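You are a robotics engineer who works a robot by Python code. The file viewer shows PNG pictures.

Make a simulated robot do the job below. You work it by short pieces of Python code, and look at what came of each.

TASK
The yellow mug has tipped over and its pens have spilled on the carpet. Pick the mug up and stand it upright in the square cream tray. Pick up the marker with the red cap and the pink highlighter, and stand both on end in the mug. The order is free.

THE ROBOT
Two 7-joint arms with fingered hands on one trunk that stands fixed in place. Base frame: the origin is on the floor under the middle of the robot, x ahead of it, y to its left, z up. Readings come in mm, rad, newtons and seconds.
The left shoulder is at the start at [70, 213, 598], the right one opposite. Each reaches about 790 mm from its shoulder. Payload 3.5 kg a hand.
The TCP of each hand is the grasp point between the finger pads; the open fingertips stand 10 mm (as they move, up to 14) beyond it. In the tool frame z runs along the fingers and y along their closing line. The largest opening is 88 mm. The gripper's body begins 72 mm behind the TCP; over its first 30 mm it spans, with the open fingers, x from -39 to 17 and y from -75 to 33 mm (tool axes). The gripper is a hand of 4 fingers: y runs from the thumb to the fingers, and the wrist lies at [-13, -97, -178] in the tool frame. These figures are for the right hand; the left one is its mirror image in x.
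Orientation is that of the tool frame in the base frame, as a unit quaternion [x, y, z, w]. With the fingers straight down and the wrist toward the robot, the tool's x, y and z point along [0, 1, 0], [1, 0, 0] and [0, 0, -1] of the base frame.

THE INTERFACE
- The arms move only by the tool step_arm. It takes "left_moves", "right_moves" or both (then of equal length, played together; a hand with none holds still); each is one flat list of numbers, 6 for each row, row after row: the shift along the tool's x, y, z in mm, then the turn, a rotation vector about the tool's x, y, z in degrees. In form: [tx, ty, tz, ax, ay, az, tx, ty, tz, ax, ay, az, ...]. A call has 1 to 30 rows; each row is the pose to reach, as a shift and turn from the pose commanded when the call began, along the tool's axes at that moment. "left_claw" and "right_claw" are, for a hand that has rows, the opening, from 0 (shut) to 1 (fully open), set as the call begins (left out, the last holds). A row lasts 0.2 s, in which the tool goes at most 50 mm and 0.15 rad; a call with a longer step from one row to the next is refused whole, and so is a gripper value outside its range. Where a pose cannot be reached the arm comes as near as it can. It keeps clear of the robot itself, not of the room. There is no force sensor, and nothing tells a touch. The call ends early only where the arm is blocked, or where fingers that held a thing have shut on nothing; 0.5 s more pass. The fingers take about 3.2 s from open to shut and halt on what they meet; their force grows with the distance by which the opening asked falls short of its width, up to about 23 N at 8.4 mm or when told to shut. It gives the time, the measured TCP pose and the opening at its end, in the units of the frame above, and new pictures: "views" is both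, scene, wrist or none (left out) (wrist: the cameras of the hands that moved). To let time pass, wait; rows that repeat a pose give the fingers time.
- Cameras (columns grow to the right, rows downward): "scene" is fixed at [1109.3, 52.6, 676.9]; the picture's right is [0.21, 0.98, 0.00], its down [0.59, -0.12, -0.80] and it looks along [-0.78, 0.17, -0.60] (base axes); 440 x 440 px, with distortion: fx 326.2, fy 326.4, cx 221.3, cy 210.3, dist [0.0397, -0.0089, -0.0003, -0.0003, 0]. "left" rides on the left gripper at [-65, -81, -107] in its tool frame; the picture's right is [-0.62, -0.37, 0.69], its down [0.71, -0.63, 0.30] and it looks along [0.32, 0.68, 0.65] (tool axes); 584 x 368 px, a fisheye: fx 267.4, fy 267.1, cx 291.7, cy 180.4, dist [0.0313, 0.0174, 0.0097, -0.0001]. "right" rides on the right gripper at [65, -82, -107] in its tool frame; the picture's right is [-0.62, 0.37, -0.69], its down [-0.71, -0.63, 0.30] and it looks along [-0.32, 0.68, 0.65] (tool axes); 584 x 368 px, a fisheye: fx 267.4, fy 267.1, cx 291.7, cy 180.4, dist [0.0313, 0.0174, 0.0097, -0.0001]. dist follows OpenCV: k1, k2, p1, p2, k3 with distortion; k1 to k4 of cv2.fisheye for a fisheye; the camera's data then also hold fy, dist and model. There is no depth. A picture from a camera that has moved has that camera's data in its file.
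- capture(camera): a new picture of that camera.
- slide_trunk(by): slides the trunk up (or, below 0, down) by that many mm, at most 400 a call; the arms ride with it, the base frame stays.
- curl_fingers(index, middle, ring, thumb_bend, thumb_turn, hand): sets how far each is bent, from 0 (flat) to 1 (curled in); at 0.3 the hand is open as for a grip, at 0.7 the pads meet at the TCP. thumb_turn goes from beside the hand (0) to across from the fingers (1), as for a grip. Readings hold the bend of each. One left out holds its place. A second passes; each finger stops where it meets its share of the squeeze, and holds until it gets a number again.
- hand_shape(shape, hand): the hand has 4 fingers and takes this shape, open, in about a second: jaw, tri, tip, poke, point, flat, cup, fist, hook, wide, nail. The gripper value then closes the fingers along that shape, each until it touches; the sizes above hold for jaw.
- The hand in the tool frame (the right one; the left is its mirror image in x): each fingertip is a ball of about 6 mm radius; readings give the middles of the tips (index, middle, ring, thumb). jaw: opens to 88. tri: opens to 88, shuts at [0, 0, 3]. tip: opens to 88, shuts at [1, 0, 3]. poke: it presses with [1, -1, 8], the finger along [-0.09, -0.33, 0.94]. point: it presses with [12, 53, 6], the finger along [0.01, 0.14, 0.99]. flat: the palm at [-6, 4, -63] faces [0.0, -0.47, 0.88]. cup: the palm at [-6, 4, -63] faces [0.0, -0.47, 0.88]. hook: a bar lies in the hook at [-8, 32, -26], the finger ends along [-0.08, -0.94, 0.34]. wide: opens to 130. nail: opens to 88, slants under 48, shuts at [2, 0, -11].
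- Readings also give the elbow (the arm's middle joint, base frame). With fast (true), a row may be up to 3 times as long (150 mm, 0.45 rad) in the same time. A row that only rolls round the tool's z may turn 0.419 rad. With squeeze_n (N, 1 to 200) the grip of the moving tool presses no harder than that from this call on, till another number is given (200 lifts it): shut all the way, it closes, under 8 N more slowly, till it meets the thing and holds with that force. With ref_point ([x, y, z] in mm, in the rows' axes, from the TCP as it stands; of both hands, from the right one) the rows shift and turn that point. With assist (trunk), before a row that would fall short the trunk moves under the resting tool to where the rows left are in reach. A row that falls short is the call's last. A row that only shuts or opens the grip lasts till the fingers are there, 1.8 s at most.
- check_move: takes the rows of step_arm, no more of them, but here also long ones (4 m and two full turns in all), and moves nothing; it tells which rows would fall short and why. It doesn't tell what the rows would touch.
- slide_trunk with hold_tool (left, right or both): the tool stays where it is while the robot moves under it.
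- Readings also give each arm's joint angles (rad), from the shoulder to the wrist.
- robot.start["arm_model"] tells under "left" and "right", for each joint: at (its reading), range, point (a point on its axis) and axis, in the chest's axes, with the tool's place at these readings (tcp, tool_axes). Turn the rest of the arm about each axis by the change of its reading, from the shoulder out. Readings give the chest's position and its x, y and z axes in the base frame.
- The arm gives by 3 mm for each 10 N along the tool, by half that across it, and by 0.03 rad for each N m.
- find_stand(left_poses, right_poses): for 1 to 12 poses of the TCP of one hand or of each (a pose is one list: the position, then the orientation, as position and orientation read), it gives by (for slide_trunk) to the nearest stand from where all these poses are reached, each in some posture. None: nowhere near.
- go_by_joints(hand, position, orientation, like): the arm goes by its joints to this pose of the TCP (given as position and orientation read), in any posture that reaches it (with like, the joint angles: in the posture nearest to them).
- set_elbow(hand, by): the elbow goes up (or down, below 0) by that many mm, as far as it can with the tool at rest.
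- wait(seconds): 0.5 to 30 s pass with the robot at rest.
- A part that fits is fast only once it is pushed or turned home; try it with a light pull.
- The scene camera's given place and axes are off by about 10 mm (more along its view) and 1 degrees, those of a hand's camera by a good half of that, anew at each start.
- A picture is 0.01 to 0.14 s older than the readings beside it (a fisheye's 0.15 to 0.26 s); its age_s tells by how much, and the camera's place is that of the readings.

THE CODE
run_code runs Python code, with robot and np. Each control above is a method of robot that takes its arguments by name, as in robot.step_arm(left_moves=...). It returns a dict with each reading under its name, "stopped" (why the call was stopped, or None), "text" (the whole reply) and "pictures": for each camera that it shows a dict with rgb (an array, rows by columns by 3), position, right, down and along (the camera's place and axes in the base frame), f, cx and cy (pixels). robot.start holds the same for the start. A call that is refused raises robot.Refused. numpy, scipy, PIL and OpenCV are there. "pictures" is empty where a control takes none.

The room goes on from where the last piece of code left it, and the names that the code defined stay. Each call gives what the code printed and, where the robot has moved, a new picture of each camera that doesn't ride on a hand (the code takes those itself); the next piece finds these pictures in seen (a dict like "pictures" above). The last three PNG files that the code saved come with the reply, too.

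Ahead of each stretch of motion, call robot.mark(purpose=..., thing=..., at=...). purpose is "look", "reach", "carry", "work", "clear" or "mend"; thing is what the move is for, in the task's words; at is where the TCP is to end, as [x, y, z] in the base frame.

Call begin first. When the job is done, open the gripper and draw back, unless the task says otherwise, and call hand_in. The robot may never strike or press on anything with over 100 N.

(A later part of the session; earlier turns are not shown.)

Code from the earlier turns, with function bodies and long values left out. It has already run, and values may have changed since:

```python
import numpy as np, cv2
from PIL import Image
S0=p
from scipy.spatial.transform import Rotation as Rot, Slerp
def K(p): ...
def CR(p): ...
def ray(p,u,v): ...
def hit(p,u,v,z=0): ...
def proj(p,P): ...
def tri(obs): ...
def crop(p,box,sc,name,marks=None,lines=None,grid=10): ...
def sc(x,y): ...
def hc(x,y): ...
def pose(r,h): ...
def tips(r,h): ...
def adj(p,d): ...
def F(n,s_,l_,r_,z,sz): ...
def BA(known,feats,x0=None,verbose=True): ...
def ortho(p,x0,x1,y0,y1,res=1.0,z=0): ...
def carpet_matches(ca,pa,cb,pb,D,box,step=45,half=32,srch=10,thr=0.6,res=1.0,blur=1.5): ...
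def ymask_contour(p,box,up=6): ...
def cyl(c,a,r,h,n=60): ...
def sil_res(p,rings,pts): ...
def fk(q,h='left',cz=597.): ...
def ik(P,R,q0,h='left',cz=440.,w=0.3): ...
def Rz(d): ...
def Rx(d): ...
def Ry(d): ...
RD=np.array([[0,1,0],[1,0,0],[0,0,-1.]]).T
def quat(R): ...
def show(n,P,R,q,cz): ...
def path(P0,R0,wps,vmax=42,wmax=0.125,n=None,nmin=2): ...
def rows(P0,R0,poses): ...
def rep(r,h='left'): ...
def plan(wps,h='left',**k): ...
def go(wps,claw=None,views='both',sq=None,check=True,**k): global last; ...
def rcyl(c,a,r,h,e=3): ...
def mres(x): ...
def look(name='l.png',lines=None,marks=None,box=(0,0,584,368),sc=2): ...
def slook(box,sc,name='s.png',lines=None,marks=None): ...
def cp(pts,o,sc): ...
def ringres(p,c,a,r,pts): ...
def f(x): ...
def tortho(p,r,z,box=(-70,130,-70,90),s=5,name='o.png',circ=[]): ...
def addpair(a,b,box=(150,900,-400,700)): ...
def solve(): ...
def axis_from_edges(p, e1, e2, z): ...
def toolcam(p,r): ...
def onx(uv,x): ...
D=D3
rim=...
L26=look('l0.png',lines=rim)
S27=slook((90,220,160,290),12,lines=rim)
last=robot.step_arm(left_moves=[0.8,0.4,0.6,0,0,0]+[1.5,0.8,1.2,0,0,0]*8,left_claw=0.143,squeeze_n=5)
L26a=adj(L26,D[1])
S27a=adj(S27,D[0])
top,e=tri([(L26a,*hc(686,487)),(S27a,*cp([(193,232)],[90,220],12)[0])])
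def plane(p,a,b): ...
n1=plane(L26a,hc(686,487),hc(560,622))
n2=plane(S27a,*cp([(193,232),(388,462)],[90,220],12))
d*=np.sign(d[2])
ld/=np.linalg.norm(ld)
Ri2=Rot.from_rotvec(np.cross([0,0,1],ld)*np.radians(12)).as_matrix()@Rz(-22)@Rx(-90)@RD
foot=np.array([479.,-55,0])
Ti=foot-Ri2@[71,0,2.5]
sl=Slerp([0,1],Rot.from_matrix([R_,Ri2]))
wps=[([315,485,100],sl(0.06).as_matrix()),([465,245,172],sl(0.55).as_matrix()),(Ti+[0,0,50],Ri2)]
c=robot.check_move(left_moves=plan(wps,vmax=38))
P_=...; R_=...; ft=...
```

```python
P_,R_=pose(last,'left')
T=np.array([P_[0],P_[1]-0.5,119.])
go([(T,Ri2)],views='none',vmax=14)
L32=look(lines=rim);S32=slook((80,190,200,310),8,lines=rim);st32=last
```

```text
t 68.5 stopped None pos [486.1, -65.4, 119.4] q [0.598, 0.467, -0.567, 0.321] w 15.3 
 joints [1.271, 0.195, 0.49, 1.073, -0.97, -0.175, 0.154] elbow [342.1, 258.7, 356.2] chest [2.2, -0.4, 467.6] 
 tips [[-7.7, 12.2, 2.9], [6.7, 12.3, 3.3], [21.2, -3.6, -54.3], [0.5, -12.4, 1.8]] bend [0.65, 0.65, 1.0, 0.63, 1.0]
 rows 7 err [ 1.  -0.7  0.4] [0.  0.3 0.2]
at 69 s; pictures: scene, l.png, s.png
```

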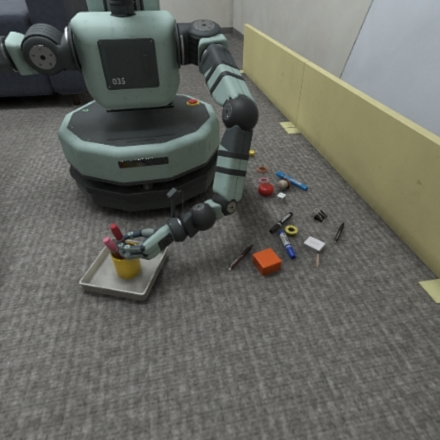

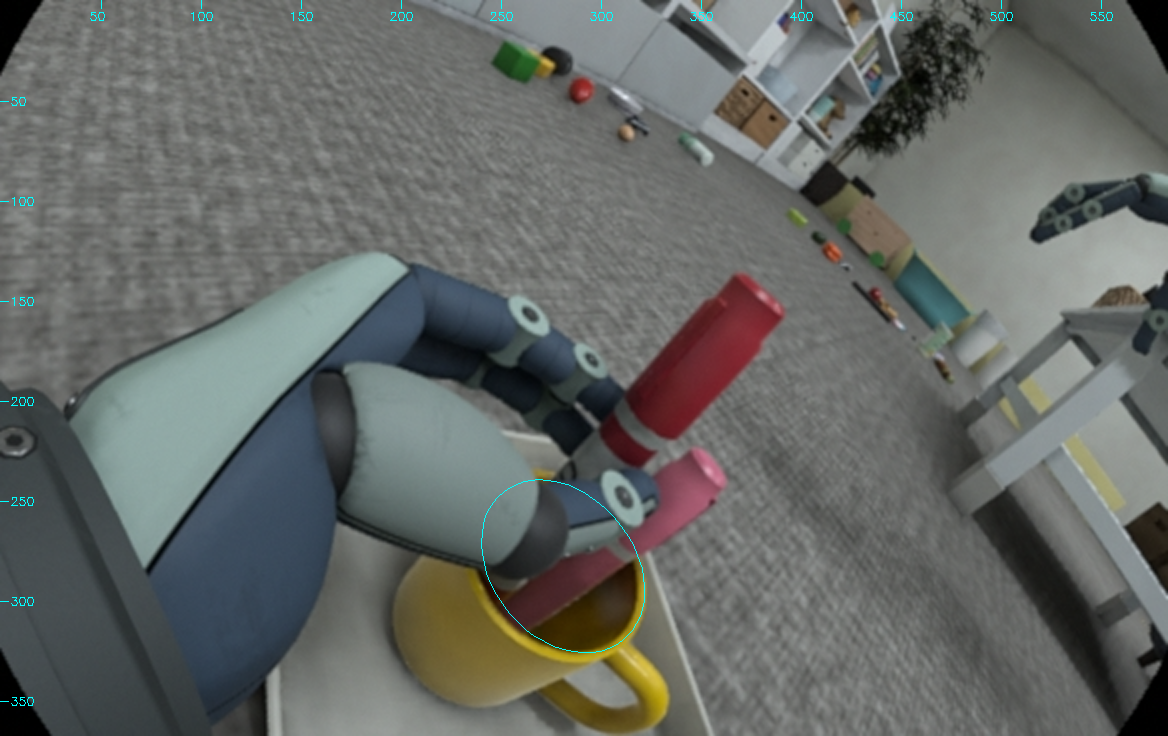

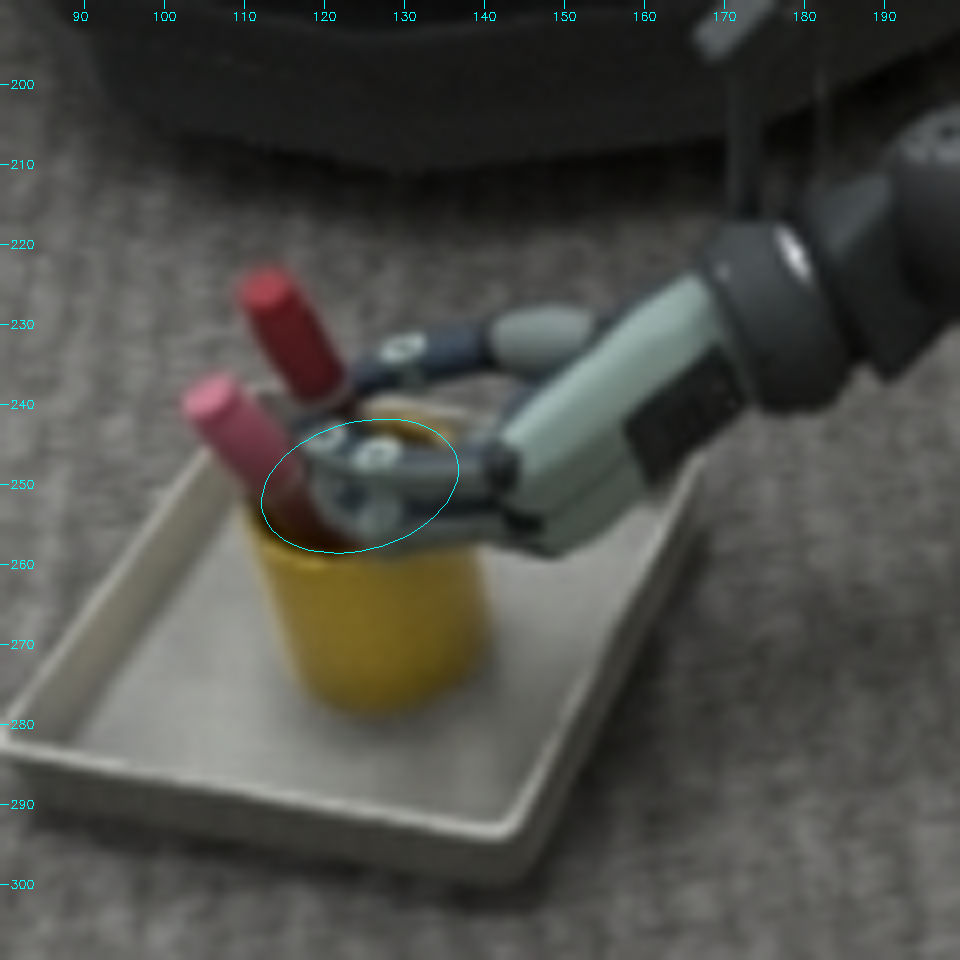

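```python
P_,R_=pose(last,'left')
robot.mark(purpose='clear',thing='marker with the red cap',at=[520,90,200])
last=robot.step_arm(left_moves=[0.]*6*4,left_claw=0.42);rep(last)
L33=look();S33=slook((80,190,200,310),8)
```

```text
t 70.7 stopped None pos [486.0, -65.5, 119.6] q [0.598, 0.467, -0.567, 0.321] w 36.4 
 joints [1.271, 0.195, 0.49, 1.075, -0.97, -0.175, 0.154] elbow [339.7, 255.9, 356.2] chest [2.1, -0.4, 467.6] 
 tips [[-8.1, 24.1, 3.1], [7.4, 23.7, 3.0], [21.1, -6.2, -46.3], [0.1, -24.9, 2.6]] bend [0.54, 0.53, 0.95, 0.53, 1.0]
at 71 s; pictures: scene, l.png, s.png
```

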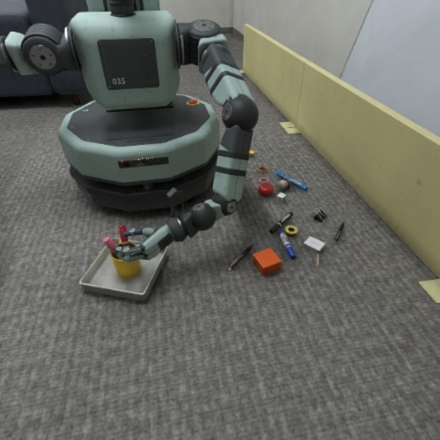

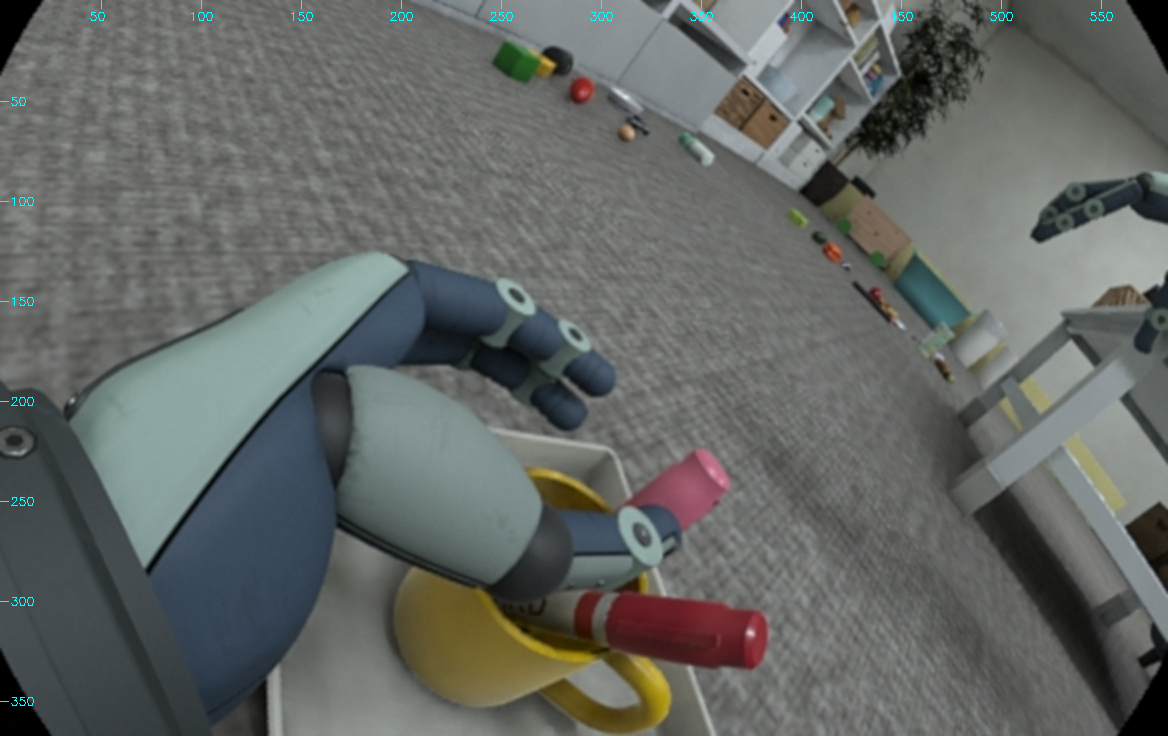

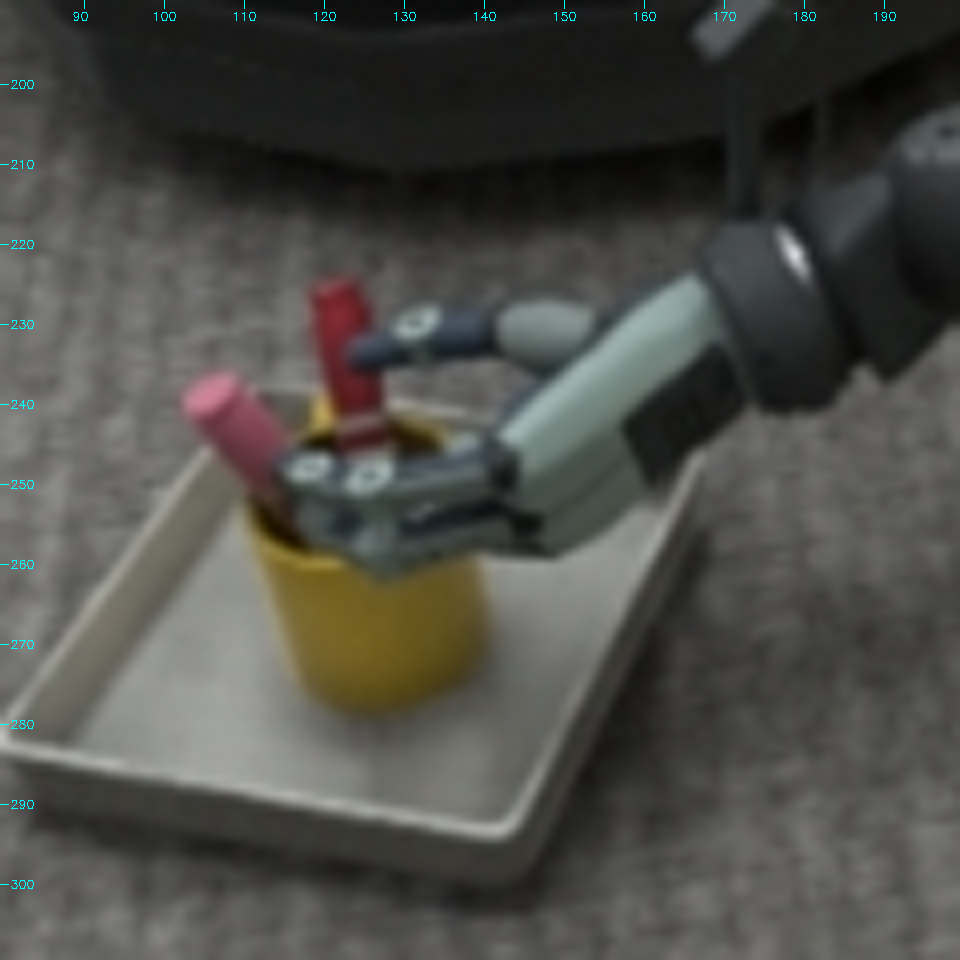

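```python
L33a=adj(L33,D[1]);S33a=adj(S33,D[0])
top2,e=tri([(L33a,*hc(760,638)),(S33a,*cp([(335,288)],[80,190],8)[0])]);rg2,e2=tri([(L33a,*hc(603,618)),(S33a,*cp([(362,425)],[80,190],8)[0])]);print(top2,e,rg2,e2)
P_,R_=pose(last,'left')
wps=[(P_+[4,6,22],R_),(P_+[22,60,60],R_),([525,70,205],Rz(-20)@Rx(-60)@RD)]
robot.mark(purpose='clear',thing='marker with the red cap',at=[525,70,205])
c=robot.check_move(left_moves=plan(wps,vmax=34));print(c['text'])
if 'every row is in reach' in c['text']:
    go(wps[:2],views='none',vmax=30)
    L34=look();S34=slook((80,190,200,310),8)
```

```text
[421.  -70.1 117.2] [np.float64(0.14143335116144423), np.float64(0.1414333511614615)] [448.  -66.1  79.1] [np.float64(2.081558397326531), np.float64(2.0815583973265044)]
every row is in reach
left fingertips at the last pose, as now bent (base frame): [[545.0, 55.0, 209.0], [547.0, 62.0, 196.0], [536.0, 119.0, 208.0], [500.0, 77.0, 202.0]]
t 72.5 stopped None pos [507.0, -6.8, 178.8] q [0.598, 0.467, -0.567, 0.321] w 36.4 
 joints [1.475, 0.344, 0.424, 1.248, -1.005, -0.243, 0.19] elbow [348.8, 299.7, 413.3] chest [2.2, -0.3, 467.6] 
 tips [[-8.1, 24.1, 3.1], [7.4, 23.7, 3.0], [21.1, -6.2, -46.3], [0.1, -24.9, 2.6]] bend [0.54, 0.53, 0.95, 0.53, 1.0]
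 rows 6 err [-1.  -1.3 -0.8] [0. 0. 0.]
at 72 s; pictures: scene, l.png, s.png
```

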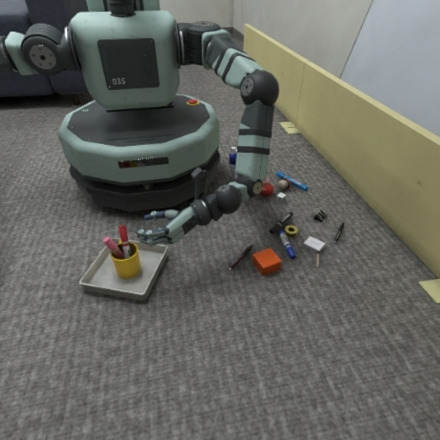

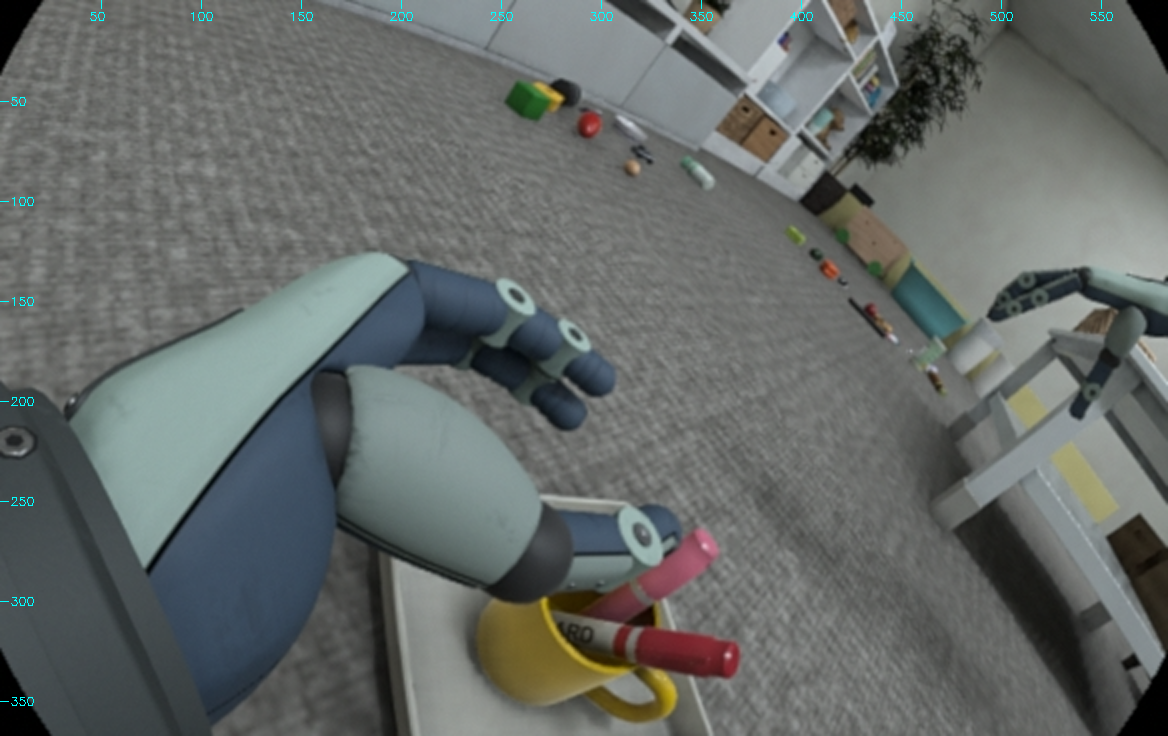

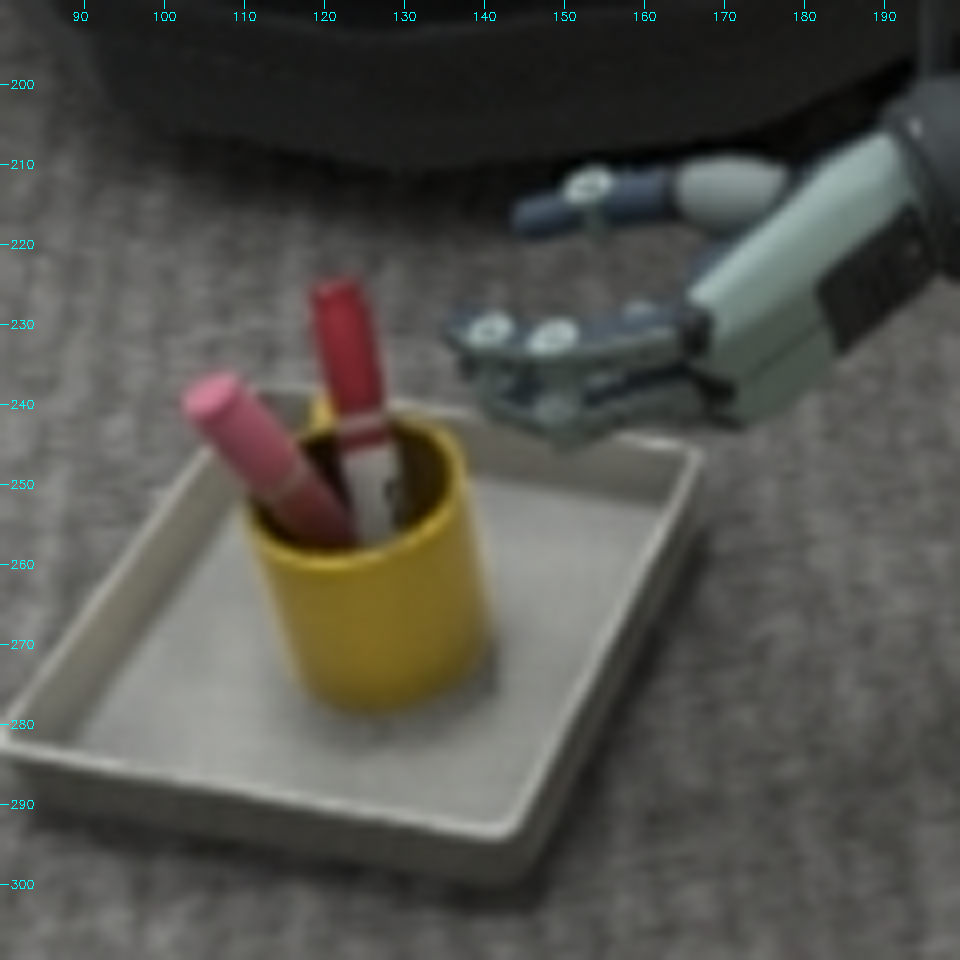

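```python
L34a=adj(L34,D[1]);S34a=adj(S34,D[0])
t2,e=tri([(L33a,*hc(760,638)),(L34a,*hc(733,659)),(S34a,*cp([(335,288)],[80,190],8)[0])])
n1=plane(L34a,hc(733,659),hc(560,628));n2=plane(S34a,*cp([(335,288),(378,530)],[80,190],8))
d=np.cross(n1,n2);d/=np.linalg.norm(d);d*=np.sign(d[2]);print('marker',t2,e,np.degrees(np.arccos(d[2])),'foot',t2-d*127,'mid',t2-d*63)
t1,e=tri([(L34a,*hc(707,541)),(S34a,*cp([(208,398)],[80,190],8)[0])])
n1=plane(L34a,hc(707,541),hc(606,613));n2=plane(S34a,*cp([(208,398),(328,540)],[80,190],8))
d=np.cross(n1,n2);d/=np.linalg.norm(d);d*=np.sign(d[2]);print('pink',t1,e,np.degrees(np.arccos(d[2])),'foot',t1-d*114)
a=np.hstack([S0['rgb'][140:290,220:380],S34['rgb'][140:290,220:380]]);Image.fromarray(a).resize((1280,600),Image.BICUBIC).save('c.png')
```

```text
marker [421.4 -70.  117.2] [np.float64(0.2735005122265402), np.float64(0.5812380208479497), np.float64(0.40966034814993807)] 33.150192658202016 foot [490.7 -65.3  10.9] mid [455.8 -67.7  64.5]
pink [ 467.7 -105.6  117.2] [np.float64(0.6569431143428861), np.float64(0.6569431143429377)] 18.54667641968527 foot [464.7 -69.5   9.1]
at 72 s; pictures: c.png
```

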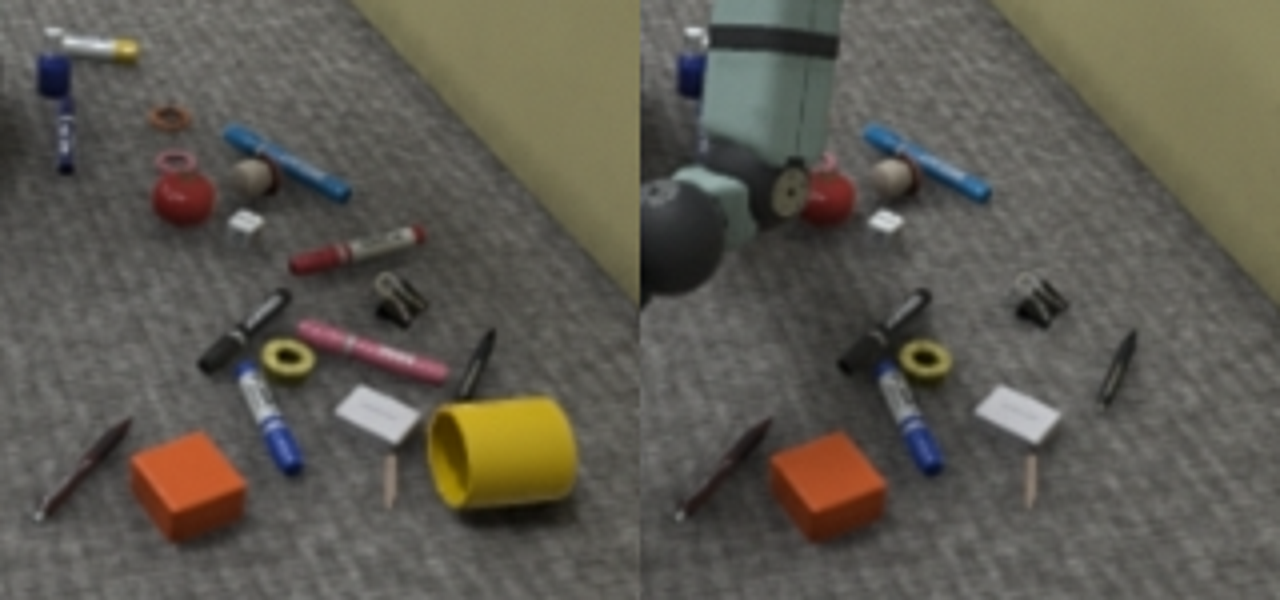

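```python
robot.mark(purpose='clear',thing='marker with the red cap',at=[520,90,230])
go([([520,90,230],Rz(-20)@Rx(-60)@RD)],views='none',claw=1.0,vmax=34)
S35=slook((70,190,200,310),8)
```

```text
t 74.0 stopped None pos [518.3, 89.7, 228.1] q [0.709, 0.496, -0.41, 0.287] w 88.1 
 joints [1.895, 0.454, 0.124, 1.539, -0.939, -0.229, -0.082] elbow [331.2, 339.2, 521.4] chest [2.1, -0.1, 467.6] 
 tips [[-8.2, 49.4, 1.7], [7.0, 49.0, 3.9], [21.1, -6.2, -46.3], [0.4, -51.1, 1.2]] bend [0.3, 0.3, 0.95, 0.3, 0.97]
 rows 6 err [-1.7 -0.3 -1.9] [-0.1  0.  -0. ]
at 74 s; pictures: scene, s.png
```

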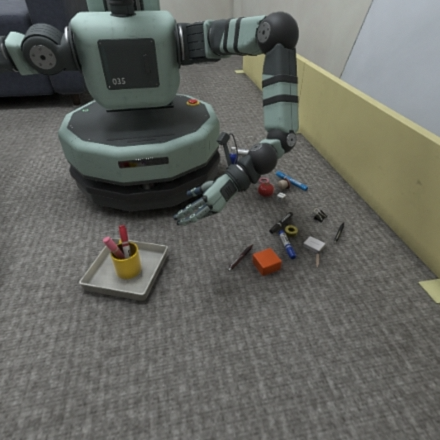

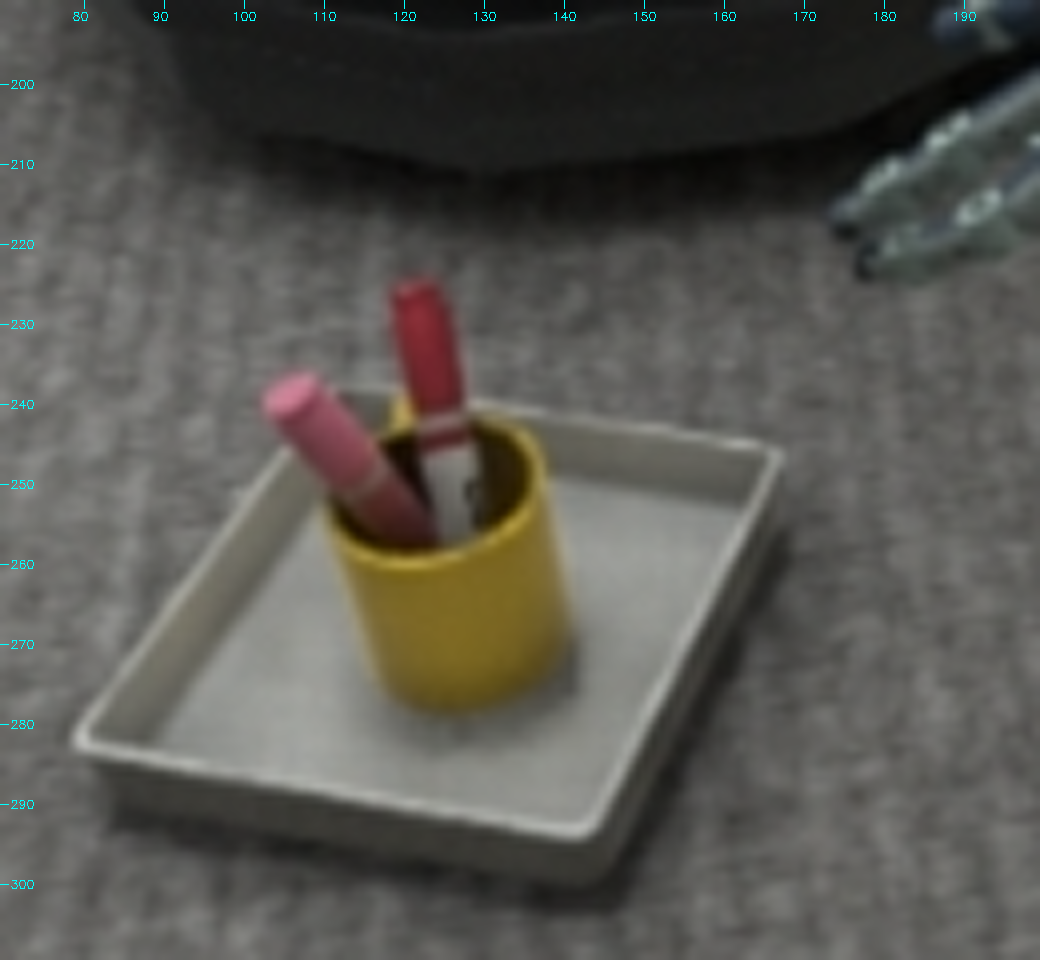

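Request:
hand_in()

```text
Handed in.
```

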